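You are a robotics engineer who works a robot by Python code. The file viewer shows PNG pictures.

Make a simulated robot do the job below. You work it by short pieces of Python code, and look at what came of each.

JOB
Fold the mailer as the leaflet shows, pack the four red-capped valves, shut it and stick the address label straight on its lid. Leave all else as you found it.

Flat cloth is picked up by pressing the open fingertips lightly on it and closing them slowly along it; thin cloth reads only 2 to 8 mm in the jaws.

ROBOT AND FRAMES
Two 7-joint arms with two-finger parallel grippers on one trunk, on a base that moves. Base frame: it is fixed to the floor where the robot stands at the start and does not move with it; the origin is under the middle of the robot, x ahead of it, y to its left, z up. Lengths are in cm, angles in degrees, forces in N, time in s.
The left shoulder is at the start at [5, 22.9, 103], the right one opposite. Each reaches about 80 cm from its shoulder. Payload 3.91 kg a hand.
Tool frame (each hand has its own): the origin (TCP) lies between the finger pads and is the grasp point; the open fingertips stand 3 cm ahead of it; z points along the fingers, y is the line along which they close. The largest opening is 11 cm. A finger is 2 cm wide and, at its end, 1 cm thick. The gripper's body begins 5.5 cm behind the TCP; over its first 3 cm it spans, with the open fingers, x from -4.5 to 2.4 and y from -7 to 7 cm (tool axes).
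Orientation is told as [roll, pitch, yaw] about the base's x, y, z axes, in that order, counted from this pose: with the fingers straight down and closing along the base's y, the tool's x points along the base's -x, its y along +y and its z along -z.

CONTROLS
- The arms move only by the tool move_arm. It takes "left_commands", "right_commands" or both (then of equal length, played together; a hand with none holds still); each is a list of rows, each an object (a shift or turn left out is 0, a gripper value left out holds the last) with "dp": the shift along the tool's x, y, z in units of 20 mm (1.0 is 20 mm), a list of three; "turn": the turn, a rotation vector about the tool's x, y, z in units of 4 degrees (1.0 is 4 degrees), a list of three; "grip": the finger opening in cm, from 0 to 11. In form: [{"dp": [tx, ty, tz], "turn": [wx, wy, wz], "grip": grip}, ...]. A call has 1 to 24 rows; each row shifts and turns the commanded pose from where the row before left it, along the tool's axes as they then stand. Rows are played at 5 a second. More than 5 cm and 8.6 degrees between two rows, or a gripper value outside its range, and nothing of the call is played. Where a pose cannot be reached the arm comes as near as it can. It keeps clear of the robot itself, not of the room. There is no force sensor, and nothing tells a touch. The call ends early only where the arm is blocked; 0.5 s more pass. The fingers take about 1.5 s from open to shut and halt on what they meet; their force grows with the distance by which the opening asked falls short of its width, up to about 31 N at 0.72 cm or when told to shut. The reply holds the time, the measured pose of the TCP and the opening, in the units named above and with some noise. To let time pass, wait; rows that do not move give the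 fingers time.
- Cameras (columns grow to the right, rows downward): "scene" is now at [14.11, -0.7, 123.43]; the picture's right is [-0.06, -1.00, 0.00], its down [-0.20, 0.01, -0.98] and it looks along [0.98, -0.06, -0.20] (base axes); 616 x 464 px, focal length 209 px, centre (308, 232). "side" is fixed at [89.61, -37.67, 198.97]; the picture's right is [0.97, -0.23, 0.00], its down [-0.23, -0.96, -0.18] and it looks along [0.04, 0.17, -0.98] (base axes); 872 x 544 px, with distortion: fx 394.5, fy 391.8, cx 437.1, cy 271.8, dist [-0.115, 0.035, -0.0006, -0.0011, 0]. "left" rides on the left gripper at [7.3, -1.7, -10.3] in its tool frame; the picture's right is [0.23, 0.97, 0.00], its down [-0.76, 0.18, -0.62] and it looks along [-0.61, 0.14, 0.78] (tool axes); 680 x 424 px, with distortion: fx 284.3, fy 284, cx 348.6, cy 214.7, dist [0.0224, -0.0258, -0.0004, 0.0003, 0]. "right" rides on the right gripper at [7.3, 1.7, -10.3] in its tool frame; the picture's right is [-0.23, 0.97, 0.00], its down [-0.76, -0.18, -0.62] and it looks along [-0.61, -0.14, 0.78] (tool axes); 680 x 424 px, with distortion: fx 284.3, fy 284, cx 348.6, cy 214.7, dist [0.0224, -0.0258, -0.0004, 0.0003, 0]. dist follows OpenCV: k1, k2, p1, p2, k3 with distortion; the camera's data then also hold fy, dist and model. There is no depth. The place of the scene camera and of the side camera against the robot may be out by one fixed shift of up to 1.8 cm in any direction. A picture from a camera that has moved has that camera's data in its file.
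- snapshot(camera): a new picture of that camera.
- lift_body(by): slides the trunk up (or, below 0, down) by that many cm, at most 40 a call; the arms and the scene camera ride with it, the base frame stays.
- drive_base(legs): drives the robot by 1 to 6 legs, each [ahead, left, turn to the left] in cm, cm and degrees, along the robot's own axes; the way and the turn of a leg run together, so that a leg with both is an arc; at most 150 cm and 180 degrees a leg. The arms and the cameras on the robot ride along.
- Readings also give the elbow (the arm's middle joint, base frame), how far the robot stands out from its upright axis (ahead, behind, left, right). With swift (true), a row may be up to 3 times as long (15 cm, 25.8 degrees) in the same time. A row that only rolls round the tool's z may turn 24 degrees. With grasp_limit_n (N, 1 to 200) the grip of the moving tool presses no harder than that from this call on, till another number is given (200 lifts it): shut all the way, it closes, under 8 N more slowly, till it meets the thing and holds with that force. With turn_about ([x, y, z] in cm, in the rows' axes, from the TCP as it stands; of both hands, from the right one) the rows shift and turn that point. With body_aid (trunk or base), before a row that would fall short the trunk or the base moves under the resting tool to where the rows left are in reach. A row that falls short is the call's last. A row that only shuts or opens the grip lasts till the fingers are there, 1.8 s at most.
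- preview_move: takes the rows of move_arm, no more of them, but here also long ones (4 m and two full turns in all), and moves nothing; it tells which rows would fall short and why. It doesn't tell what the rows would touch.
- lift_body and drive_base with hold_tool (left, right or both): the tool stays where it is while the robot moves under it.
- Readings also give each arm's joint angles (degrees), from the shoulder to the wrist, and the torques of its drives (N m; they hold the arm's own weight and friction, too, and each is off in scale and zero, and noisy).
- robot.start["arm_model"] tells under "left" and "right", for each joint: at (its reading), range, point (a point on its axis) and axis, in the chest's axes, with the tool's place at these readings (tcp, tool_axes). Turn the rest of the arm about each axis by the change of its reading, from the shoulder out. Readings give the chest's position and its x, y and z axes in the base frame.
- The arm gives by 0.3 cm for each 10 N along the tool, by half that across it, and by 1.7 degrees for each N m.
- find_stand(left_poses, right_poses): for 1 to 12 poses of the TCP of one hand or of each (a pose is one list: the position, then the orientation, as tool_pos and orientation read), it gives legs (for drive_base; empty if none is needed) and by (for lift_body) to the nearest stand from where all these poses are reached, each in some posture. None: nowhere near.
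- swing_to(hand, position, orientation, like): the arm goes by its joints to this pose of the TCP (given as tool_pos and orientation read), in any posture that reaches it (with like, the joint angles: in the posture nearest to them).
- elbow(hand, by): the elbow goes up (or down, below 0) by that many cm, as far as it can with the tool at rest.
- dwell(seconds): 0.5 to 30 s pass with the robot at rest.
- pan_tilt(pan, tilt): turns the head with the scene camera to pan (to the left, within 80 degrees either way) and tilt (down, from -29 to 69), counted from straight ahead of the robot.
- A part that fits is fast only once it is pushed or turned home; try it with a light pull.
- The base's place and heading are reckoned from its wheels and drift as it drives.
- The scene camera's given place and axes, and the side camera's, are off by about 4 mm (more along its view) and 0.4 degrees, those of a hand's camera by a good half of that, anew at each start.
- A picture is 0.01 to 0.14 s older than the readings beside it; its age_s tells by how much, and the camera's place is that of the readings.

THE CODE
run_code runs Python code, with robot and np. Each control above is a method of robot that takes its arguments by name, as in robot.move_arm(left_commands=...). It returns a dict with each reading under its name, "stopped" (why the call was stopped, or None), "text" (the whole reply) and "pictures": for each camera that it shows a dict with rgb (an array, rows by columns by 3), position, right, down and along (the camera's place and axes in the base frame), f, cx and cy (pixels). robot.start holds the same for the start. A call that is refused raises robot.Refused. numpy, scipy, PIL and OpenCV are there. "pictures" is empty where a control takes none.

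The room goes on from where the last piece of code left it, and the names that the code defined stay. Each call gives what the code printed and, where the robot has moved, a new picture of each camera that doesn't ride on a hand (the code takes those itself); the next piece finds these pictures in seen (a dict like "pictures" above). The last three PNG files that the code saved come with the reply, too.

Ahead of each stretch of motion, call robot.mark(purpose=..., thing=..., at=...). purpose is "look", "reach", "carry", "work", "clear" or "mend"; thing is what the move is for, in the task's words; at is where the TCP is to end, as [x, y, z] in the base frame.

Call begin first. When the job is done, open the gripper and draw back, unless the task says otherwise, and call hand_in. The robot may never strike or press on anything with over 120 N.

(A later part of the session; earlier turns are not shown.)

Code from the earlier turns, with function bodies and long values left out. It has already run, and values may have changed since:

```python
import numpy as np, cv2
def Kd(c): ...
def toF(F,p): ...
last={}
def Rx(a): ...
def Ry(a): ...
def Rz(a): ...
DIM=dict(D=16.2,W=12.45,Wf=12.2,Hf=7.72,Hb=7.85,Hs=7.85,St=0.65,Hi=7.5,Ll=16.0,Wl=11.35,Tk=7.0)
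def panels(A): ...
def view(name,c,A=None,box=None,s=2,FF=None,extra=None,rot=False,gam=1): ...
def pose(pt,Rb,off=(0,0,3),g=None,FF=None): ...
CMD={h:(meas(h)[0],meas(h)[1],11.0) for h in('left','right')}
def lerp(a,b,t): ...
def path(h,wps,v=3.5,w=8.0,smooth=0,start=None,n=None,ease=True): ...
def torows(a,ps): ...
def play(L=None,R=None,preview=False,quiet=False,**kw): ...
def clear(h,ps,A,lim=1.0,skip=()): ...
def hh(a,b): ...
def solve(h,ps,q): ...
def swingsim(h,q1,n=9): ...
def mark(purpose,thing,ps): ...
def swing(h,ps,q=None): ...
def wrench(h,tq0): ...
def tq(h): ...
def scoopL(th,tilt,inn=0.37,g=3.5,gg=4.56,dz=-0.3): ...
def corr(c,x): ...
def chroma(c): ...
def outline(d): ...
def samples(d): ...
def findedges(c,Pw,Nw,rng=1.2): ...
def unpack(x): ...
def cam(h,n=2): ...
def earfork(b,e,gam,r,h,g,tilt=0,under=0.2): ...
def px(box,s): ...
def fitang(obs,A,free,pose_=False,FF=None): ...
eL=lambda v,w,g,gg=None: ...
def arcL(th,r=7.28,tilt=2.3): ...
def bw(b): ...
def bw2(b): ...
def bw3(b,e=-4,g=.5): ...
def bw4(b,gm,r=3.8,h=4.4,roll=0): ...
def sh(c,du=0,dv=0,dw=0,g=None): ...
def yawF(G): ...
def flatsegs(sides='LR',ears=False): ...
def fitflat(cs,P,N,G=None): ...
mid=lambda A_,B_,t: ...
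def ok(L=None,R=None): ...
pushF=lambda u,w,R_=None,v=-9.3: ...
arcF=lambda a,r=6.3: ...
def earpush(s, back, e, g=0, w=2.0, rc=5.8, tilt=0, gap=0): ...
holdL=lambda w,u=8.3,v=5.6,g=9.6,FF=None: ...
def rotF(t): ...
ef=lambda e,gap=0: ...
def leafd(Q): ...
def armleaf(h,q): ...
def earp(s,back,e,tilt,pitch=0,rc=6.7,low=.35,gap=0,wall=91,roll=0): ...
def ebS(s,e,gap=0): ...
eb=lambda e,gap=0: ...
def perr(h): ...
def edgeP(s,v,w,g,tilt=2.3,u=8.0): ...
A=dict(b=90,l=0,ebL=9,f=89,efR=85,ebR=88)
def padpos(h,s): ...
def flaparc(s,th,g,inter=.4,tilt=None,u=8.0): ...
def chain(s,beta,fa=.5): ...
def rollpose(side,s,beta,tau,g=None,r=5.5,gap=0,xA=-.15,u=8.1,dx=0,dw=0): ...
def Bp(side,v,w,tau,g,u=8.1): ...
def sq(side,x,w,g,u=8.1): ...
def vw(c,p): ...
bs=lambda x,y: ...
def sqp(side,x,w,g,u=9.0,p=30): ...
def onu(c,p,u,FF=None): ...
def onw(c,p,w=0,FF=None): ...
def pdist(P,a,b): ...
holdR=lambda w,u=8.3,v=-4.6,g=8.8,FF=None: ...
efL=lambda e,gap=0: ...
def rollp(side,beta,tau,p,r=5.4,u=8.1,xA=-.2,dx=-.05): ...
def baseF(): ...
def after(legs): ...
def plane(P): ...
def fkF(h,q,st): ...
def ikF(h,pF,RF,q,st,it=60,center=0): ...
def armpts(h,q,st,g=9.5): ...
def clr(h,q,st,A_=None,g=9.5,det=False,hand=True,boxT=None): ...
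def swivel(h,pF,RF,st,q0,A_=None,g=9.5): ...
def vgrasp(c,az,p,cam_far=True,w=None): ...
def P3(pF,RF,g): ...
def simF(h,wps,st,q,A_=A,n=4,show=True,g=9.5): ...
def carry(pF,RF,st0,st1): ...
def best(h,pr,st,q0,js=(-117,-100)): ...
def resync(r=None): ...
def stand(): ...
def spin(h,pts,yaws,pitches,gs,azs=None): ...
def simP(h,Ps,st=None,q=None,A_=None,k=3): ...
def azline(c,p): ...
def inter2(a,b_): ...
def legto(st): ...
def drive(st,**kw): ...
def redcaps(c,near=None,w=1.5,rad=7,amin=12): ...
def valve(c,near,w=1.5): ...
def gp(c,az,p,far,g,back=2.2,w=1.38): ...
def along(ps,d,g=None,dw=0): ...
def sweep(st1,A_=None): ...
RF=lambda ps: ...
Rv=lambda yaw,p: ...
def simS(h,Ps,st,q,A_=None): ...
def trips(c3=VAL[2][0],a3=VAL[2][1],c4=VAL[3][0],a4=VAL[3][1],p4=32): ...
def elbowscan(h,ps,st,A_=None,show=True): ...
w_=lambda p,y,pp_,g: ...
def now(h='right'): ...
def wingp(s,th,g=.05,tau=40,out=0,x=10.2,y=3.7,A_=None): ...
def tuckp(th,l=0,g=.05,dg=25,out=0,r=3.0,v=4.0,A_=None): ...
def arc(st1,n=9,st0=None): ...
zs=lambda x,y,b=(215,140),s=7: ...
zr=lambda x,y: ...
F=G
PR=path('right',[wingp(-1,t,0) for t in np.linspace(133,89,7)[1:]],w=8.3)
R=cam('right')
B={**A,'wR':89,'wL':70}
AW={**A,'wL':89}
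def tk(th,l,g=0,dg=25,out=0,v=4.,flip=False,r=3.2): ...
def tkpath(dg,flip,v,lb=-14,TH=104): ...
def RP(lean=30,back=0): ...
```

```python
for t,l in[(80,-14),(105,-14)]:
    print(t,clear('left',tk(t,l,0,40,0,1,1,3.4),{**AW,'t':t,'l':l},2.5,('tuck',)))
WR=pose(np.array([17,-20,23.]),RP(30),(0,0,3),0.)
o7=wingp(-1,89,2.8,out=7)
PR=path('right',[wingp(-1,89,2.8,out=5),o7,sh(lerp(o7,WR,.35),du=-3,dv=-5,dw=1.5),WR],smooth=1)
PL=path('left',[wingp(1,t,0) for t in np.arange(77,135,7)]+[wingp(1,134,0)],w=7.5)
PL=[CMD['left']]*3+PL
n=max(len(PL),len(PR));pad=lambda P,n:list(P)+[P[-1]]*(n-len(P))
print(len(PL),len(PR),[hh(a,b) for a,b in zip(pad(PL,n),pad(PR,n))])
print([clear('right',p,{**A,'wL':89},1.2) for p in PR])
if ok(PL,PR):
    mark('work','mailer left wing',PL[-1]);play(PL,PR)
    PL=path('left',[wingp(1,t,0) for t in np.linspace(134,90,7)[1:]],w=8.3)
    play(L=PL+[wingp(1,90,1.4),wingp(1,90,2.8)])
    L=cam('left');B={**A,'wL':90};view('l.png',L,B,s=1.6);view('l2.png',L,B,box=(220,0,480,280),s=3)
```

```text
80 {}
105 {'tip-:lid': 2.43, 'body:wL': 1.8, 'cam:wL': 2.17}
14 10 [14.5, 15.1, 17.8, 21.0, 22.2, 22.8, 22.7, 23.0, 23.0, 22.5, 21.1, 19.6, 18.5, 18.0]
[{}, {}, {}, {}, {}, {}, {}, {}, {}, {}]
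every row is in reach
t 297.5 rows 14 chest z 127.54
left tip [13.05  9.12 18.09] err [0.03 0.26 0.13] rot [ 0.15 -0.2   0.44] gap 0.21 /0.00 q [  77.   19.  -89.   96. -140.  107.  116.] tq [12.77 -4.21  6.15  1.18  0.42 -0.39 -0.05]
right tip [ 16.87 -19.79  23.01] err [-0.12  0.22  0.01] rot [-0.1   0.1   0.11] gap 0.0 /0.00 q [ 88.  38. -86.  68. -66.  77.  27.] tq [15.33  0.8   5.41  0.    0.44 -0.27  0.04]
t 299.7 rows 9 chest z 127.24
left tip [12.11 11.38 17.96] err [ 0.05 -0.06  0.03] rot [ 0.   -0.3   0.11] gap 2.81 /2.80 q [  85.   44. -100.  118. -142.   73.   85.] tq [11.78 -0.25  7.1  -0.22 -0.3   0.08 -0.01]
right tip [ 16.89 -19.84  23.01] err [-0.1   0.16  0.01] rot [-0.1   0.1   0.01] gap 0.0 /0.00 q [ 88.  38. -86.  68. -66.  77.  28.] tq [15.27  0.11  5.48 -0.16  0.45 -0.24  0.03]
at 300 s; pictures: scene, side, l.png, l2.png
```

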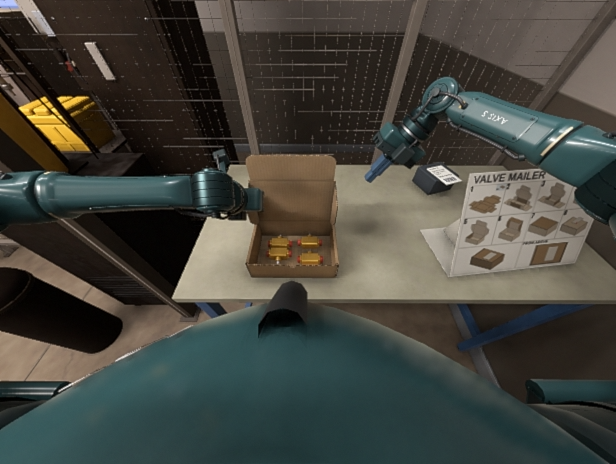

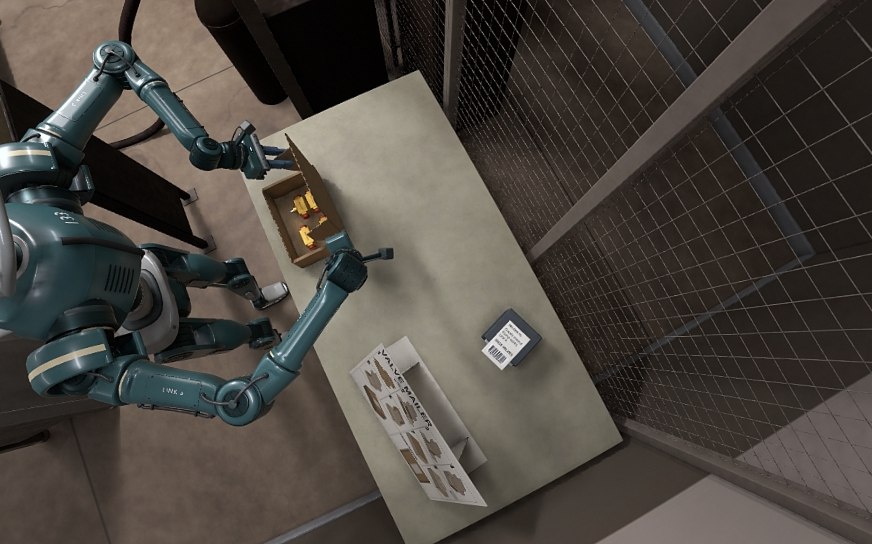

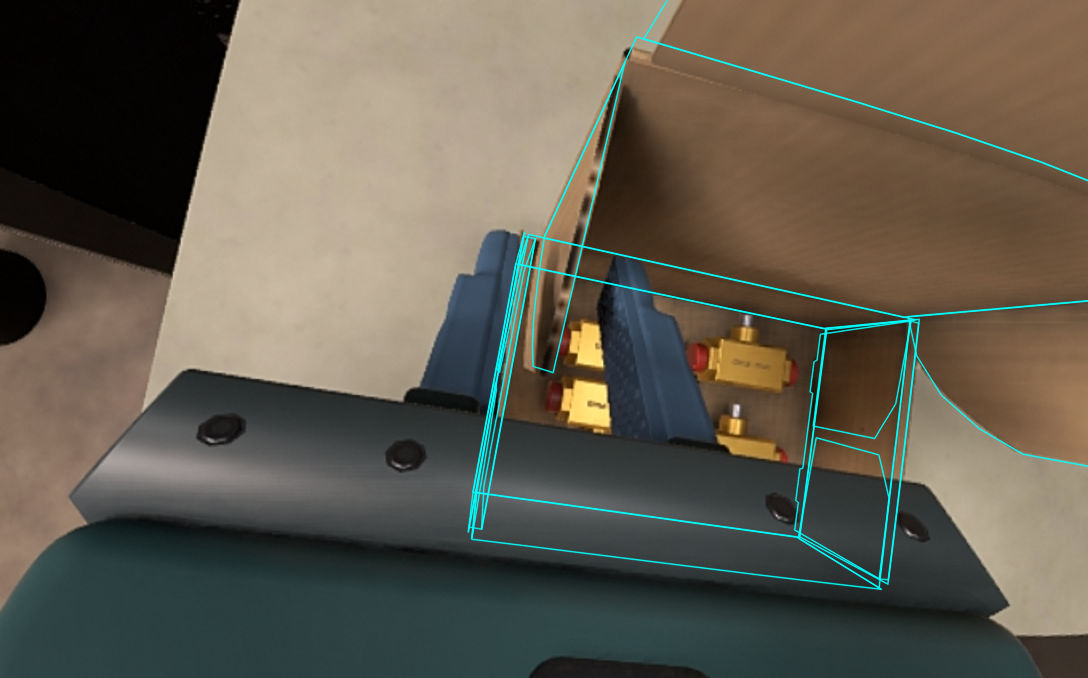

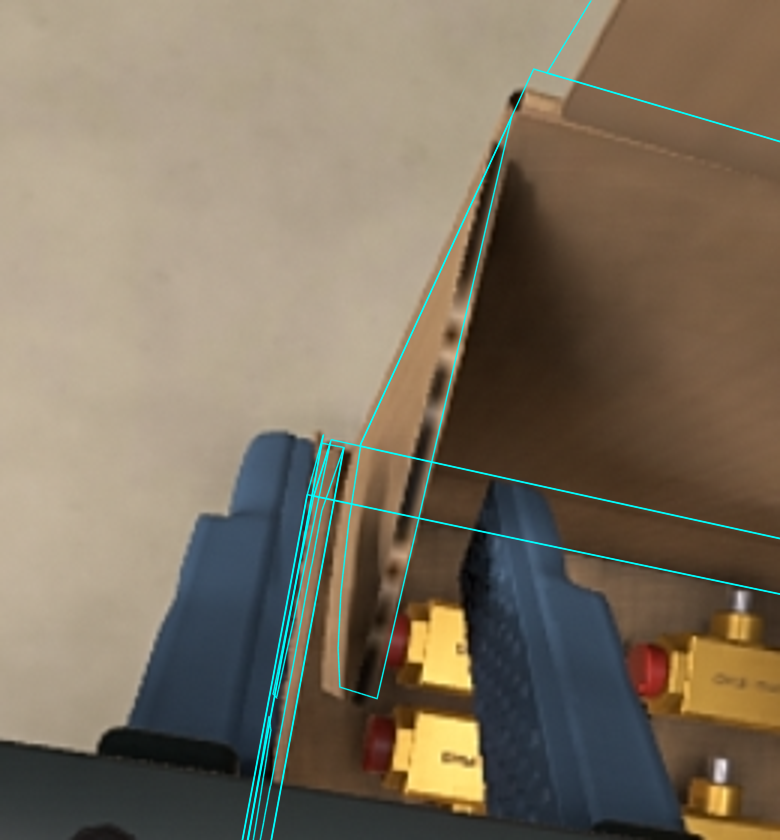

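```python
A['wL']=88.7;DIM['Ll']=15.8;DIM['Tk']=7.15;AW=dict(A)
TK=lambda th,l,g=0,out=0:tk(th,l,g,40,out,1.,1,3.4)
pre=TK(0,A['l'],3,7.);o7=wingp(1,90,2.8,out=7)
m=lerp(o7,pre,.55);m=sh(m,du=-3.5,dv=0,dw=3.5)
PL=path('left',[wingp(1,90,2.8,out=5),o7,m,TK(0,A['l'],3,10.),pre],smooth=1)
print([clear('left',p,A,1.5) for p in PL]);q=simP('left',PL)
if ok(PL):
    mark('reach','mailer tuck flap',TK(0,A['l']));play(L=PL)
    L=cam('left');S=cam('scene');R=cam('right');view('l.png',L,A,s=1.6);view('r.png',R,A,s=1.6);view('s.png',S,A,box=(195,100,395,290),s=5)
```

```text
[{'tip+:wL': 1.4, 'tip-:wL': 1.33}, {}, {}, {}, {}, {}, {}, {}, {}, {}, {}, {}, {}, {}, {}, {}, {}, {}, {}]
  l 2 [ 5.7 11.3 25.7] [  92.   47.  -95.  127. -131.   80.   88.] e0.0 (3.2, 'wL') [-14.  40.  43.]
  l 5 [ 6.2 10.5 29.1] [  98.   45.  -91.  118. -108.   80.   97.] e0.0 (5.8, 'wL') [-13.  40.  45.]
  l 8 [ 7.1  9.7 32.2] [102.  43. -90. 108. -90.  80. 105.] e0.0 (6.1, 'tuck') [-13.  39.  47.]
  l 11 [ 9.1  9.3 34.5] [103.  42. -89.  96. -75.  78. 111.] e0.0 (5.0, 'tuck') [-12.  38.  47.]
  l 14 [12.4  9.3 35.9] [101.  40. -88.  82. -62.  77. 117.] e0.0 (3.8, 'tuck') [-12.  37.  47.]
  l 17 [15.3  8.2 35.6] [ 98.  37. -89.  73. -53.  73. 122.] e0.0 (2.7, 'tuck') [-10.  36.  46.]
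  l 18 [15.3  7.4 34.7] [ 98.  36. -90.  73. -54.  72. 123.] e0.0 (2.1, 'tuck') [-10.  36.  46.]
every row is in reach
t 303.9 rows 19 chest z 128.03
left tip [15.25  5.58 32.22] err [-0.12  0.07 -0.17] rot [ 0.37 -0.18  0.35] gap 2.92 /3.00 q [ 85.  35. -68.  74. -70.  80. 128.] tq [15.02 -1.    7.06  0.24  0.7  -0.23  0.06]
right tip [ 16.89 -19.84  23.  ] err [-0.1   0.16  0.  ] rot [-0.1   0.1   0.01] gap 0.0 /0.00 q [ 87.  38. -86.  68. -66.  76.  27.] tq [15.43  0.21  5.49 -0.11  0.44 -0.23  0.01]
at 304 s; pictures: scene, side, l.png, r.png, s.png
```

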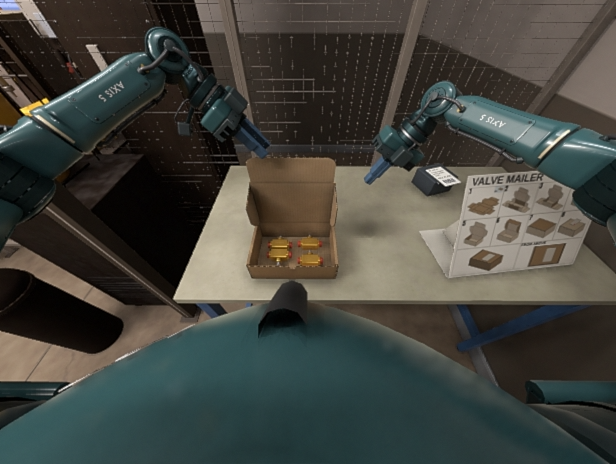

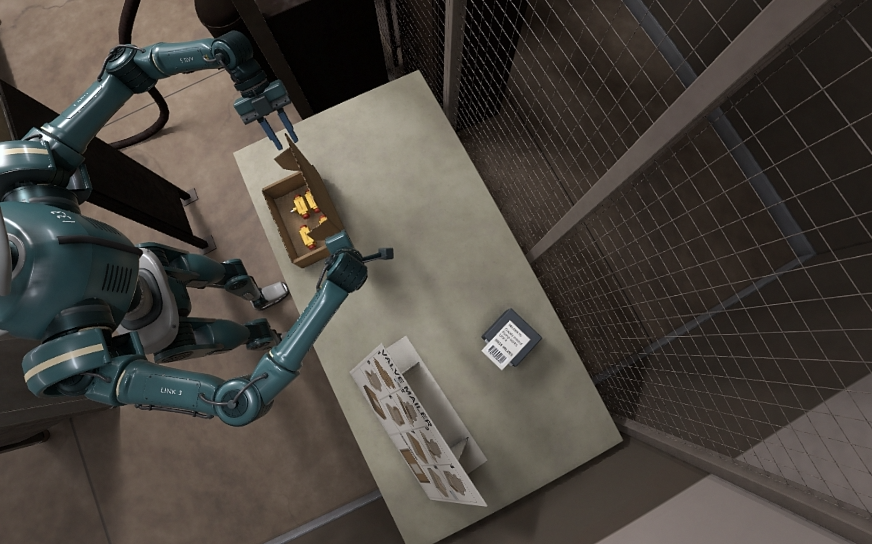

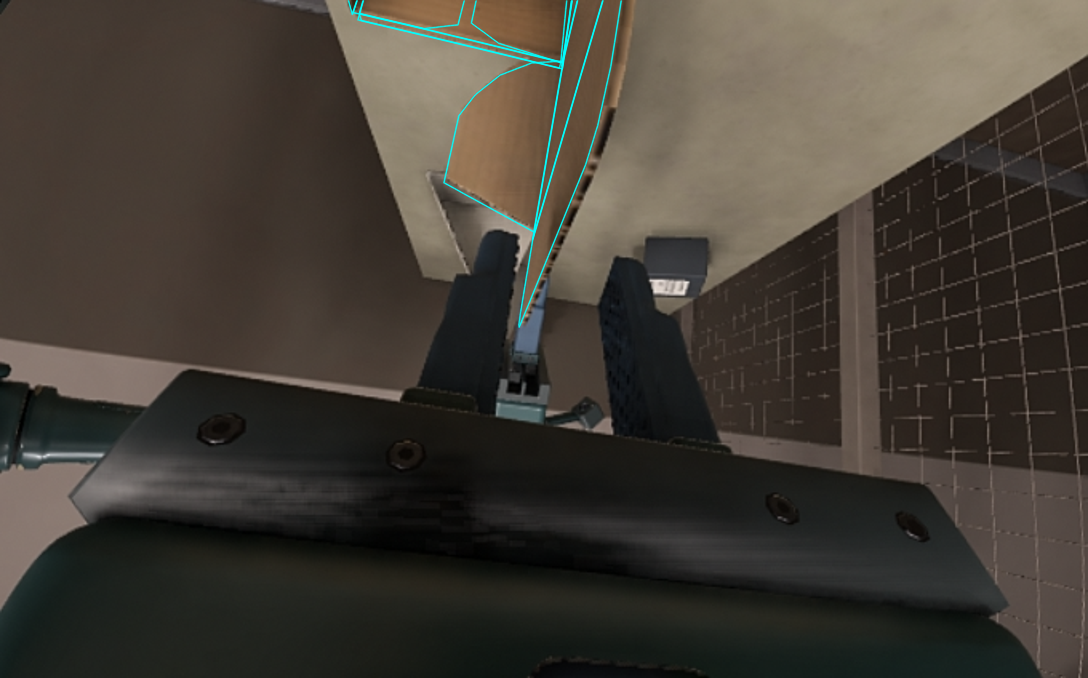

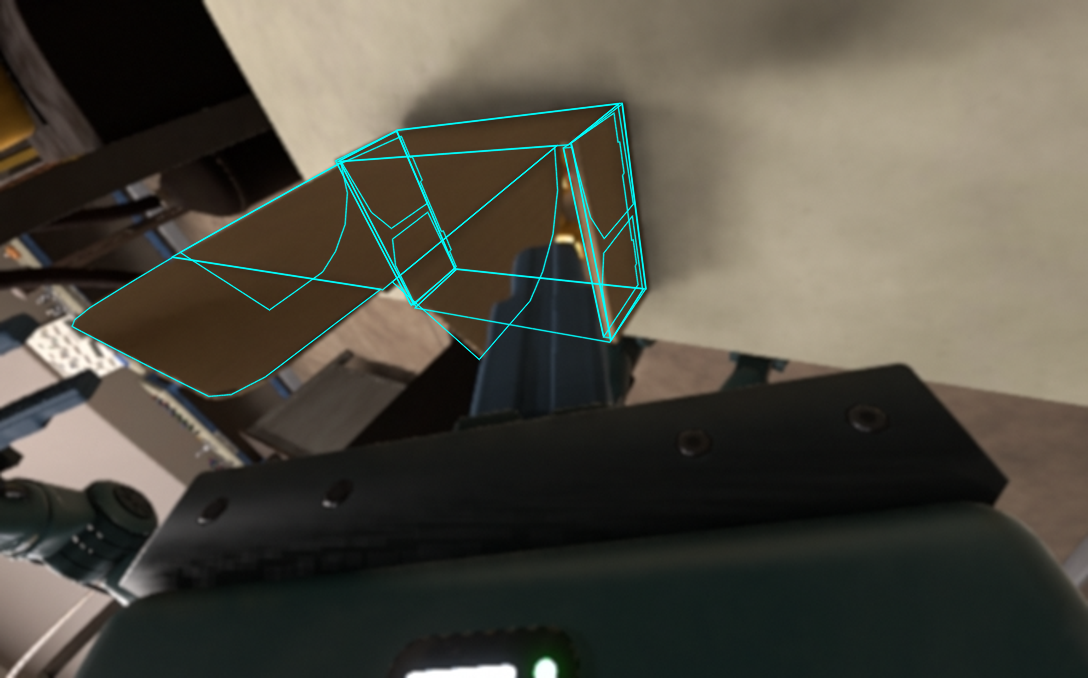

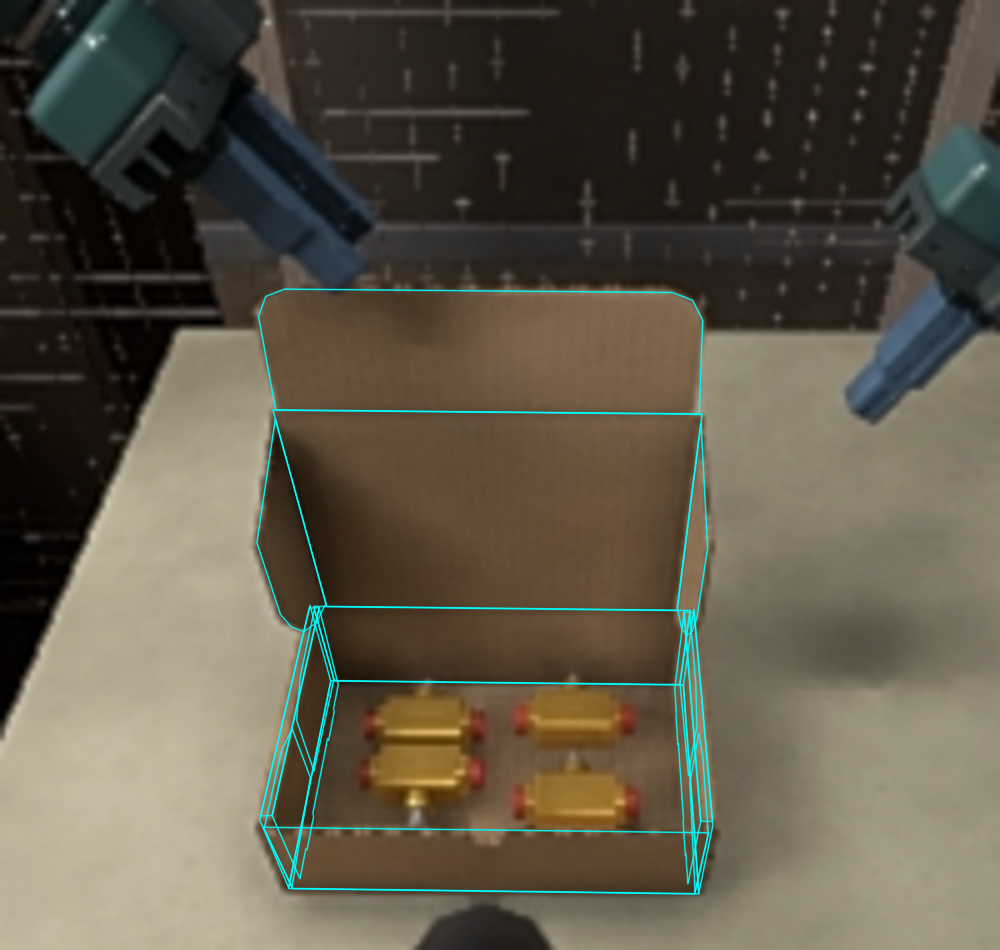

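```python
l0=A['l'];lb=lambda t:l0+(-12-l0)*min(1,t/85)
PB=path('left',[TK(t,lb(t)) for t in np.arange(7,106,7)],w=7.0,start=TK(0,l0))
Pin=path('left',[TK(0,l0,2.0,1.5),TK(0,l0,1.2)],v=2.5)
if ok(Pin+PB):
    play(L=Pin,quiet=True);play(L=[TK(0,l0)])
    mark('work','mailer tuck flap',PB[-1]);play(L=PB);now('left')
    L=cam('left');S=cam('scene');R=cam('right');B={**A,'t':105,'l':-12};view('l.png',L,B,s=1.6);view('r.png',R,B,s=1.6);view('s.png',S,B,box=(195,100,395,290),s=5)
```

```text
every row is in reach
t 305.8 rows 1 chest z 128.03
left tip [15.52  0.97 26.97] err [-0.02 -0.04 -0.06] rot [ 0.37 -0.03  0.02] gap 0.23 /0.00 q [ 80.  30. -71.  74. -74.  74. 129.] tq [15.2  -0.04  7.09  0.53  0.63 -0.32  0.01]
right tip [ 16.88 -19.84  23.  ] err [-0.11  0.17  0.  ] rot [-0.1   0.1   0.01] gap 0.0 /0.00 q [ 87.  38. -86.  68. -66.  76.  27.] tq [15.51  0.38  5.45 -0.11  0.44 -0.24  0.04]
t 309.2 rows 15 chest z 127.68
left tip [15.8   1.06 23.21] err [0.09 0.04 0.01] rot [0.05 0.17 0.45] gap 0.22 /0.00 q [  24.   32.  -41.  105. -165.    8.  112.] tq [ 9.86  1.23  3.87  3.65  0.27 -0.56 -0.03]
right tip [ 16.86 -19.83  23.  ] err [-0.14  0.17  0.  ] rot [-0.1   0.1   0.01] gap 0.0 /0.00 q [ 88.  38. -86.  68. -66.  77.  27.] tq [15.44  0.41  5.38 -0.11  0.42 -0.24  0.03]
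elbow [-23.62  34.5   18.21] {'lid': 0.1, 'tuck': 0.3, 'wL': 0.9}
at 309 s; pictures: scene, side, l.png, r.png, s.png
```

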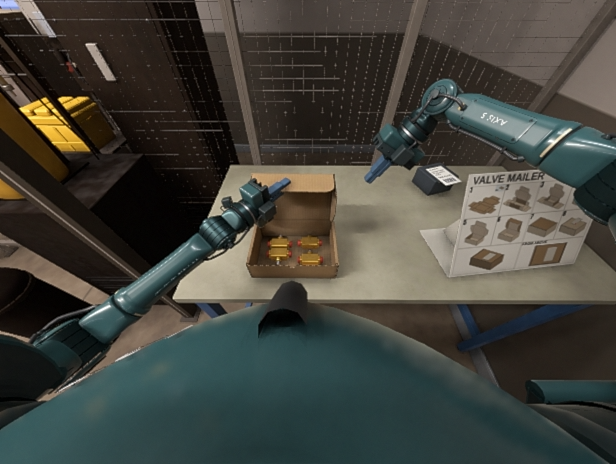

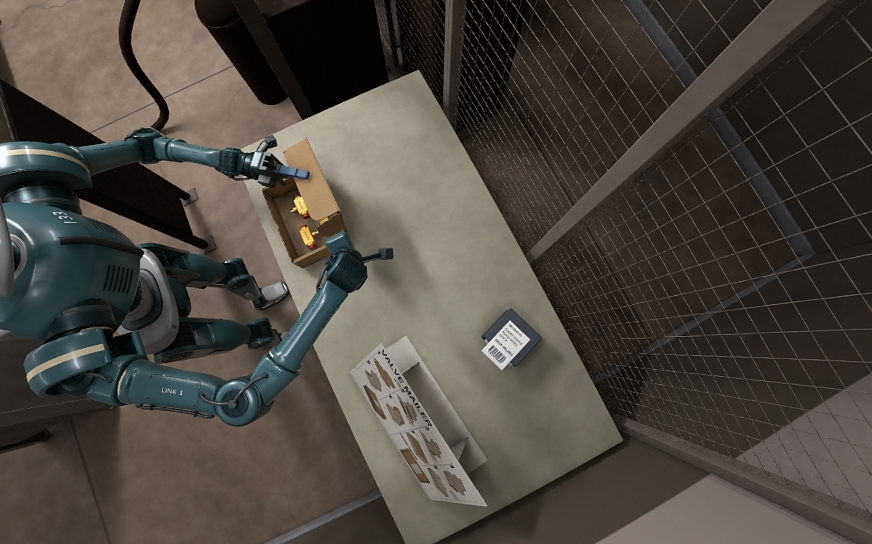

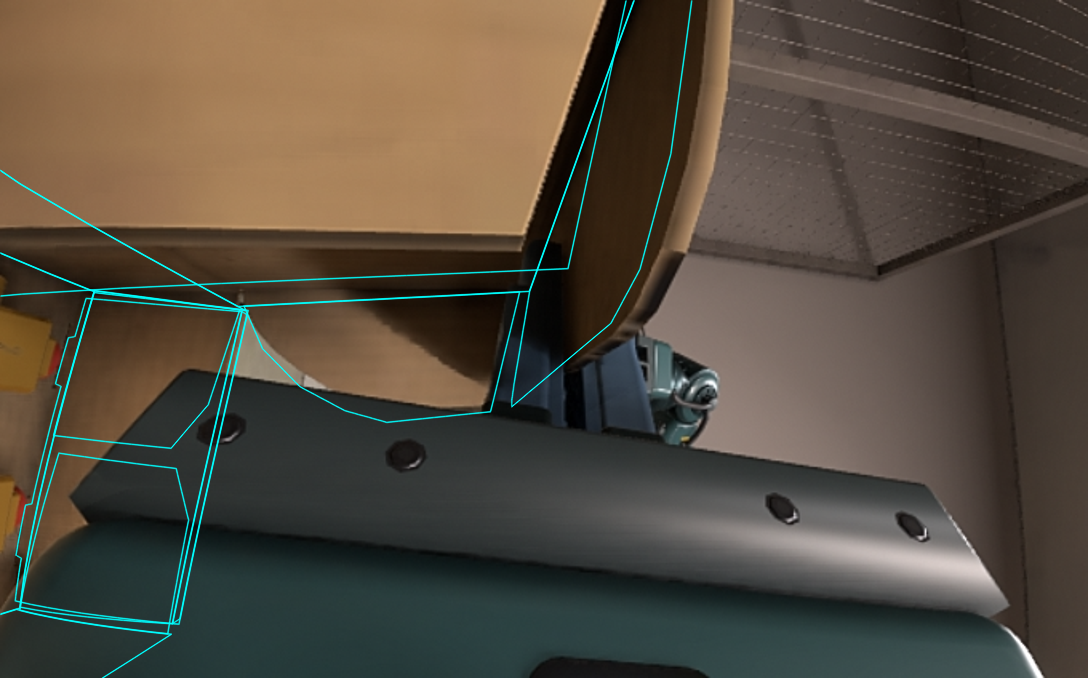

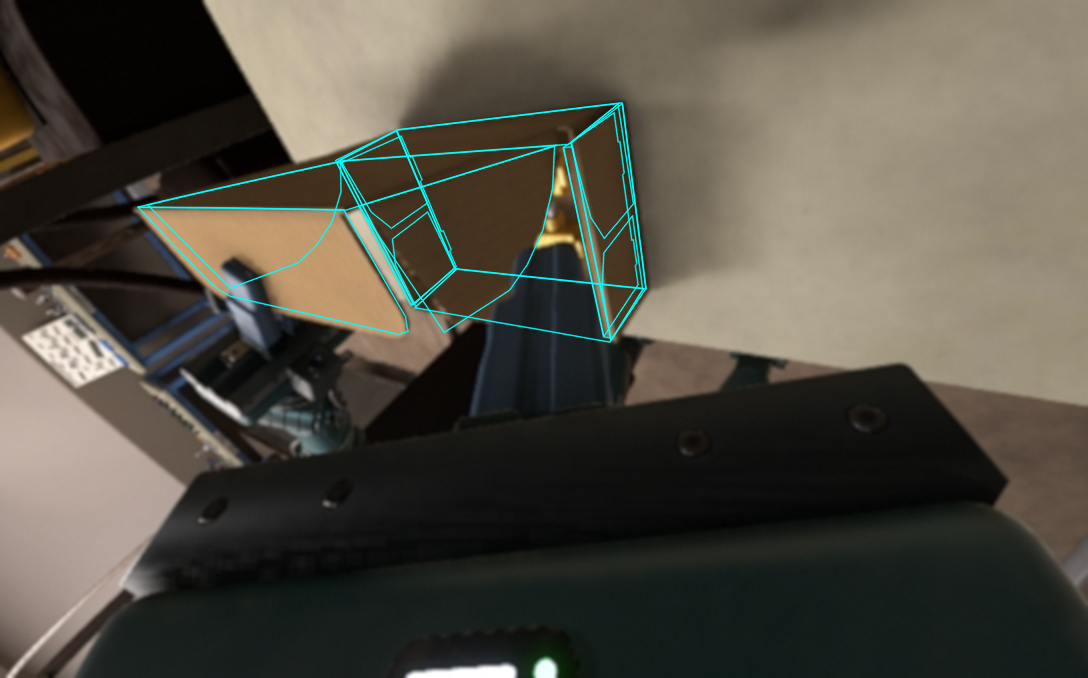

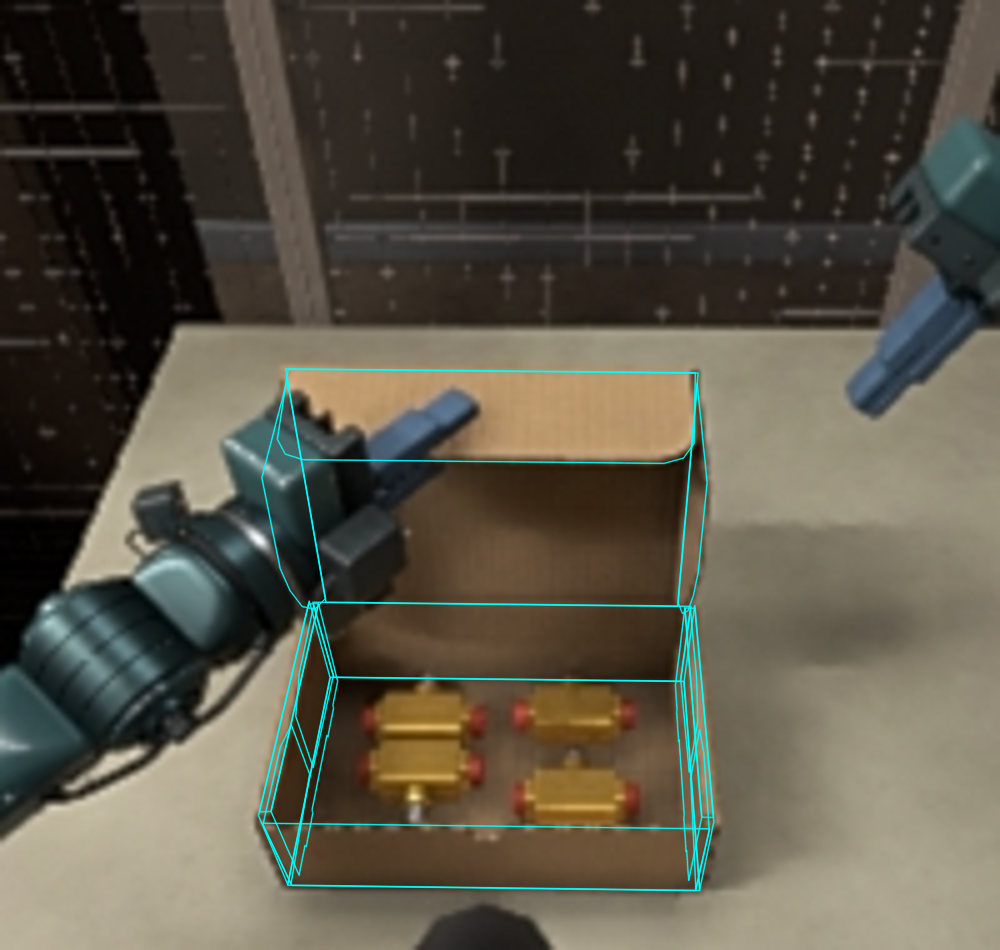

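```python
TIP=np.array([[x,y,3.] for x in(-.9,.9) for y in(-.85,.85)])
def onpanel(name,A_,x,y,Rb,gap=0.,g=0.):
    M,_=panels(A_)[name];n=-M[:3,2];c=M[:3,3]+x*M[:3,0]+y*M[:3,1]+n*(.19+gap)
    d=(TIP-[0,0,3])@Rb.T@n;lo=d<d.min()+.05;off=TIP[lo].mean(0) if False else np.array([0,0,3.])
    return pose(c-n*d.min(),Rb,off,g)
lA=lambda psi,t=66:{**A,'l':180-A['b']-psi,'t':t}
RL=lambda psi,x=13,gap=0.,y=-4.:onpanel('lid',lA(psi),x,y,RP(30),gap)
for psi in(89,60,30,0): p=RL(psi);print(psi,toF(F,p[0]+3*p[1][:,2]),clear('right',p,lA(psi),1.5))
PL=path('left',[TK(t,l) for t,l in zip(np.linspace(105,67,7)[1:],np.linspace(-12,2,7)[1:])],w=6)
PL=PL+[TK(67,2,1.4),TK(67,2,2.8)]
r1=RL(89,13,2.2);PR=[CMD['right']]*3+path('right',[sh(r1,du=1.5,dv=-9,dw=1.2),r1],smooth=1,v=3)
print(len(PL),len(PR),[hh(a,b) for a,b in zip(pad(PL,12),pad(PR,12))])
if ok(PL,PR):
    mark('work','mailer tuck flap',PL[-1]);play(PL,PR)
    L=cam('left');S=cam('scene');R=cam('right');B={**A,'t':66,'l':1};view('l.png',L,B,s=1.6);view('r.png',R,B,s=1.6);view('s.png',S,B,box=(195,100,395,290),s=5)
```

```text
89 [16.95 -4.   20.87] {'tip+:lid': 0.09, 'tip+:tuck': 0.23, 'fing+:lid': 0.13, 'fing+:tuck': 0.15, 'tip-:lid': 0.1, 'tip-:tuck': 0.16, 'fing-:lid': 0.14, 'fing-:tuck': 0.16}
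60 [10.61 -4.   19.7 ] {'tip+:lid': 0.07, 'tip+:tuck': 1.43, 'fing+:lid': 1.24, 'fing+:tuck': 1.42, 'tip-:lid': 0.32, 'tip-:tuck': 1.42}
30 [ 5.33 -4.   15.22] {'tip+:lid': 0.08, 'tip-:lid': 0.51}
0 [ 3.08 -4.    8.46] {'tip+:lid': 0.11, 'tip-:lid': 0.61}
8 11 [19.4, 19.5, 19.6, 18.7, 17.1, 15.6, 13.7, 11.1, 8.9, 7.5, 6.8, 6.8]
every row is in reach
t 311.8 rows 11 chest z 127.71
left tip [12.16  1.06 24.84] err [ 0.06  0.05 -0.04] rot [ 0.11 -0.18  0.28] gap 2.77 /2.80 q [  24.   32.  -33.  119. -145.   42.  111.] tq [ 9.39  1.6   4.42  3.54  0.27 -0.75  0.07]
right tip [19.09 -4.19 20.77] err [-0.05 -0.18 -0.13] rot [-0.1   0.1   0.11] gap 0.0 /0.00 q [ 86.  15. -88.  55. -70.  70.  35.] tq [16.84  0.43  4.86  0.29  0.39 -0.39  0.08]
at 312 s; pictures: scene, side, l.png, r.png, s.png
```

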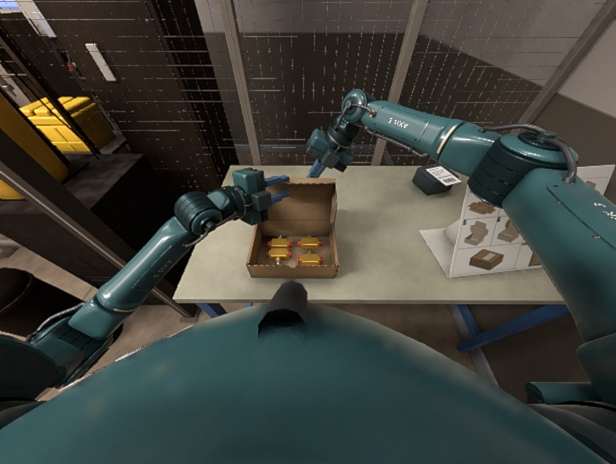

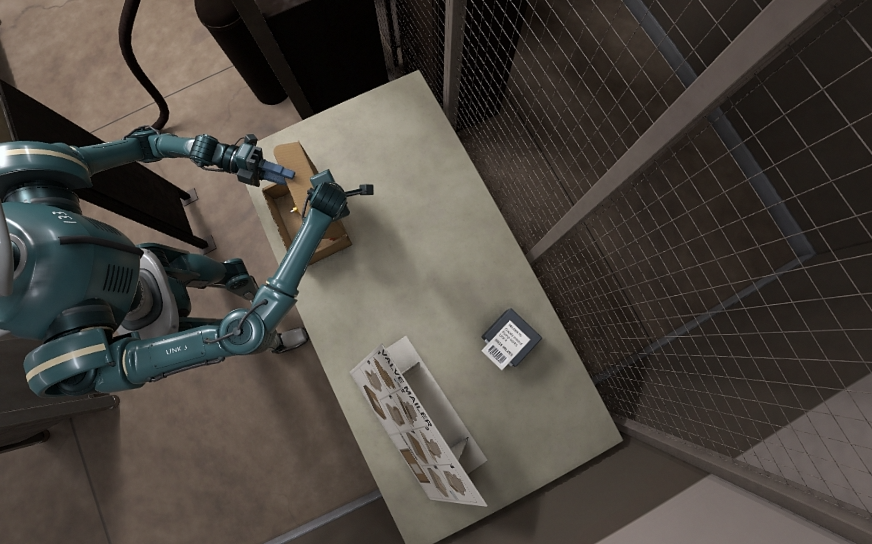

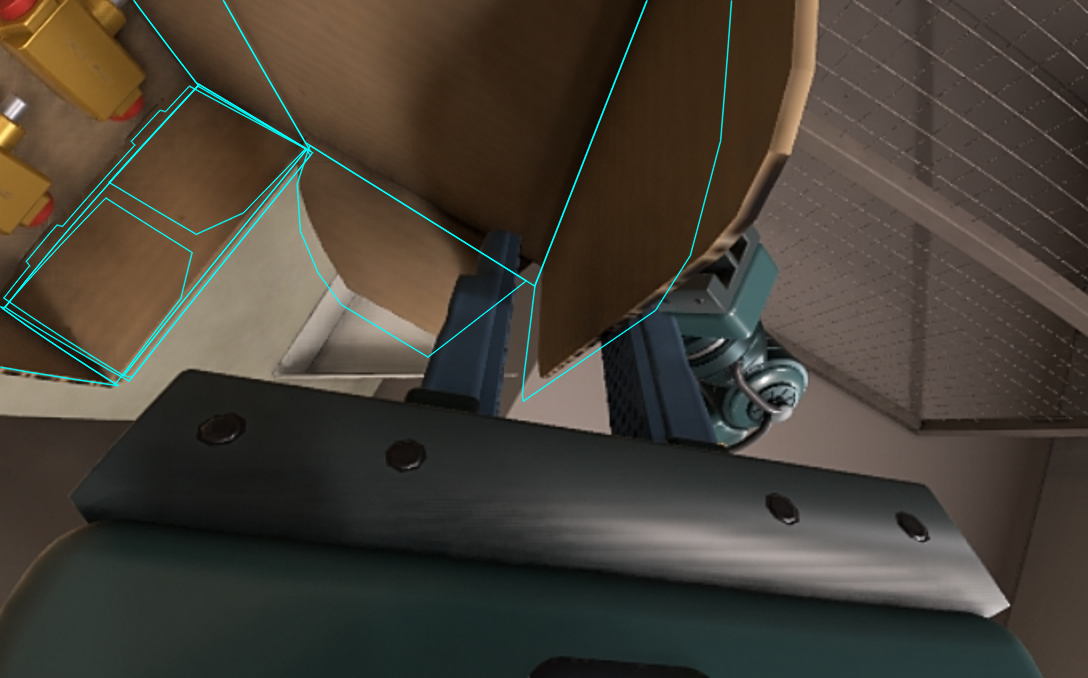

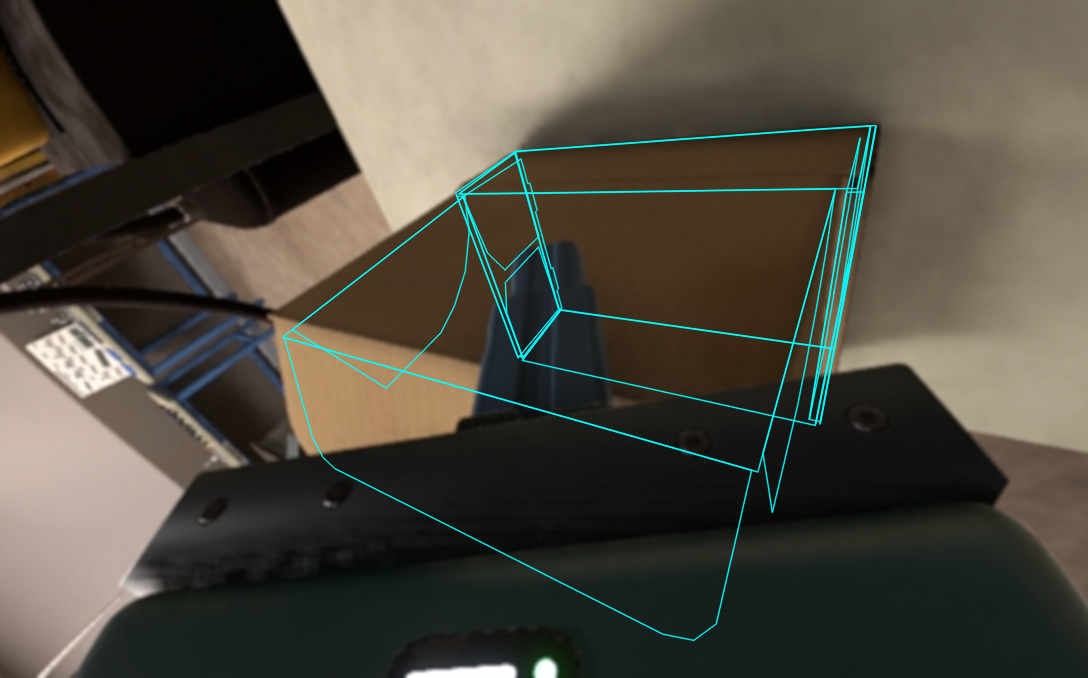

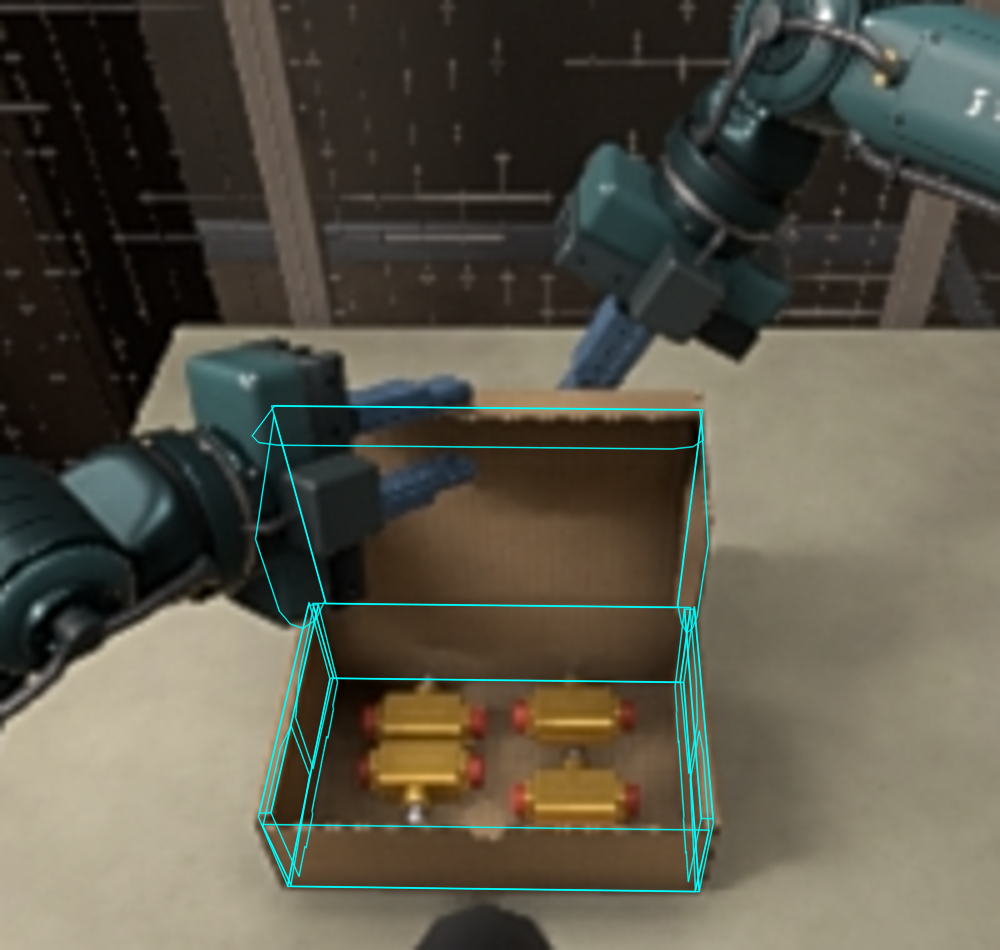

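```python
z16=lambda x,y:zs(x,y,(0,0),1.6);z5=lambda x,y:zs(x,y,(195,100),5)
obs=[(R,'lid',2,z16(271,315)),(R,'lid',0,z16(838,180)),(L,'tuck',6,z16(541,377)),(L,'tuck',0,z16(536,266)),(S,'lid',3,z5(703,394)),(S,'tuck',5,z5(668,421)),(L,'tuck',3,z16(792,150))]
B,_=fitang(obs,{**A,'t':66},['b','l','t'])
view('l.png',L,B,s=1.6);view('r.png',R,B,s=1.6)
```

```text
res [-5.57 -2.93 -1.    0.02  4.27 -4.55  7.2  -2.11 -0.6  -0.67  0.52 -1.85 -1.79  4.45]
{'b': 88.2, 'l': -0.8, 't': 65.1}
at 312 s; pictures: l.png, r.png
```

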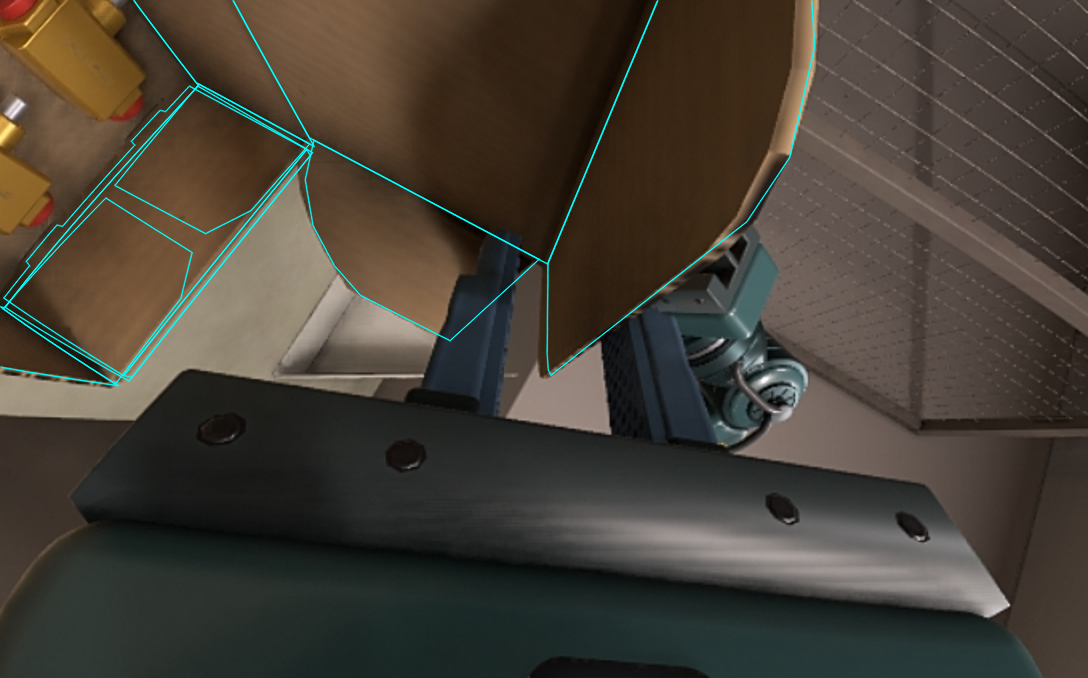

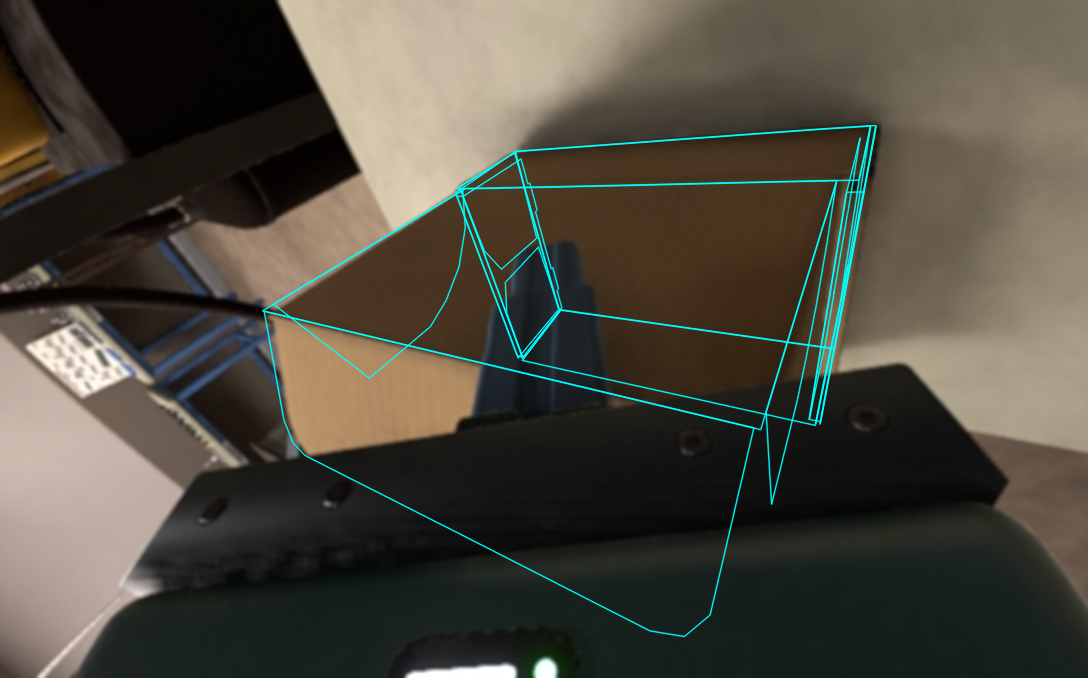

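```python
A['t']=65
RLp=RF(TK(40,-1))
LP=lambda psi,t,r,gap=0.,y=3.:onpanel('tuck',lA(psi,t),r,y,RLp,gap)
W0=LP(34,65,6.,3.2);o7=TK(66,1,2.8,7.5)
PL=path('left',[TK(66,1,2.8,5),o7,sh(lerp(o7,W0,.5),du=-4,dv=1.5,dw=2.5),W0],smooth=1,v=3.3)
psis=[93,91,88]+list(np.arange(81,50,-7))+[50,48]
PR=[CMD['right']]*3+[RL(p) for p in psis]
PS=[92]*3+psis;n=max(len(PL),len(PR))
print(toF(F,W0[0]+3*W0[1][:,2]),len(PL),len(PR))
print([(int(s_),clear('left',p,lA(s_,65),3.)) for p,s_ in zip(pad(PL,n),pad(PS,n))][3:],clear('left',W0,lA(34,65),3.5))
print([hh(a,b) for a,b in zip(pad(PL,n),pad(PR,n))])
seq=[(34,65,6.),(33,80,5.9),(31,92,5.8),(28.5,101,5.7),(26,105,5.5),(22,105,4.5)]
for s_ in seq: p=LP(*s_);print(s_,toF(F,p[0]+3*p[1][:,2]),clear('left',p,lA(*s_[:2]),1.5,('tuck',)),hh(p,RL(s_[0])),panels(lA(*s_[:2]))['tuck'][1][4].round(2))
ok(PL+[LP(*s_) for s_ in seq],pad(PR,len(PL))[:len(PL)]+[RL(s_[0]) for s_ in seq])
simP('left',PL+[LP(*s_) for s_ in seq]);
```

```text
[-4.27  3.   17.1 ] 9 13
[(93, {}), (91, {}), (88, {}), (81, {}), (74, {}), (67, {}), (60, {}), (53, {}), (50, {'tip+:tuck': 2.27}), (48, {'tip+:tuck': 1.78, 'tip-:tuck': 2.68})] {'tip+:tuck': 3.46, 'tip-:tuck': 3.3}
[8.0, 10.4, 13.2, 14.8, 17.1, 18.5, 18.3, 17.3, 16.1, 14.7, 13.3, 12.7, 12.4]
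(34, 65, 6.0) [-2.62  3.   14.36] {} 9.0 [-3.14  9.2  13.  ]
(33, 80, 5.9) [-1.83  3.   12.73] {} 8.6 [-2.04  9.2  11.22]
(31, 92, 5.8) [-1.18  3.   11.42] {} 8.3 [-0.93  9.2   9.73]
(28.5, 101, 5.7) [-0.6   3.   10.29] {} 8.0 [0.05 9.2  8.57]
(26, 105, 5.5) [-0.32  3.    9.6 ] {'tip+:front': 1.46, 'tip-:front': 0.82} 7.8 [0.52 9.2  7.76]
(22, 105, 4.5) [-0.3   3.    9.45] {'tip+:front': 1.32, 'tip-:front': 0.68} 7.2 [0.56 9.2  6.67]
left hand would fall short: row 6 (row 6: joint 4 at its end (1 is at the shoulder); short by 2.1 cm and 4.0 degrees; another posture of the arm reaches the last pose; with body_aid the robot looks for a place from which the rows are in reach)
  l 2 [ 4.2  7.5 27.7] [  11.   31.  -15.  132. -134.   55.  103.] e0.0 (3.4, 'tuck') [-29.  35.  16.]
  l 5 [-4.3  7.2 24.5] [   1.   30.  -11.  142. -131.   68.  110.] e1.2 (10.7, 'tuck') [-34.  34.  15.]
  l 8 [-5.7  4.9 18.9] [  -3.   27.  -18.  140. -138.   72.  116.] e0.0 (13.0, 'tuck') [-36.  33.  14.]
  l 11 [-2.7  4.9 13.2] [  -4.   26.  -20.  128. -137.   62.  107.] e0.0 (9.8, 'wL') [-36.  32.  14.]
  l 14 [-1.8  4.9 11.2] [  -4.   25.  -21.  124. -137.   59.  104.] e0.0 (9.0, 'wL') [-36.  32.  14.]
at 312 s; pictures: scene, side
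```

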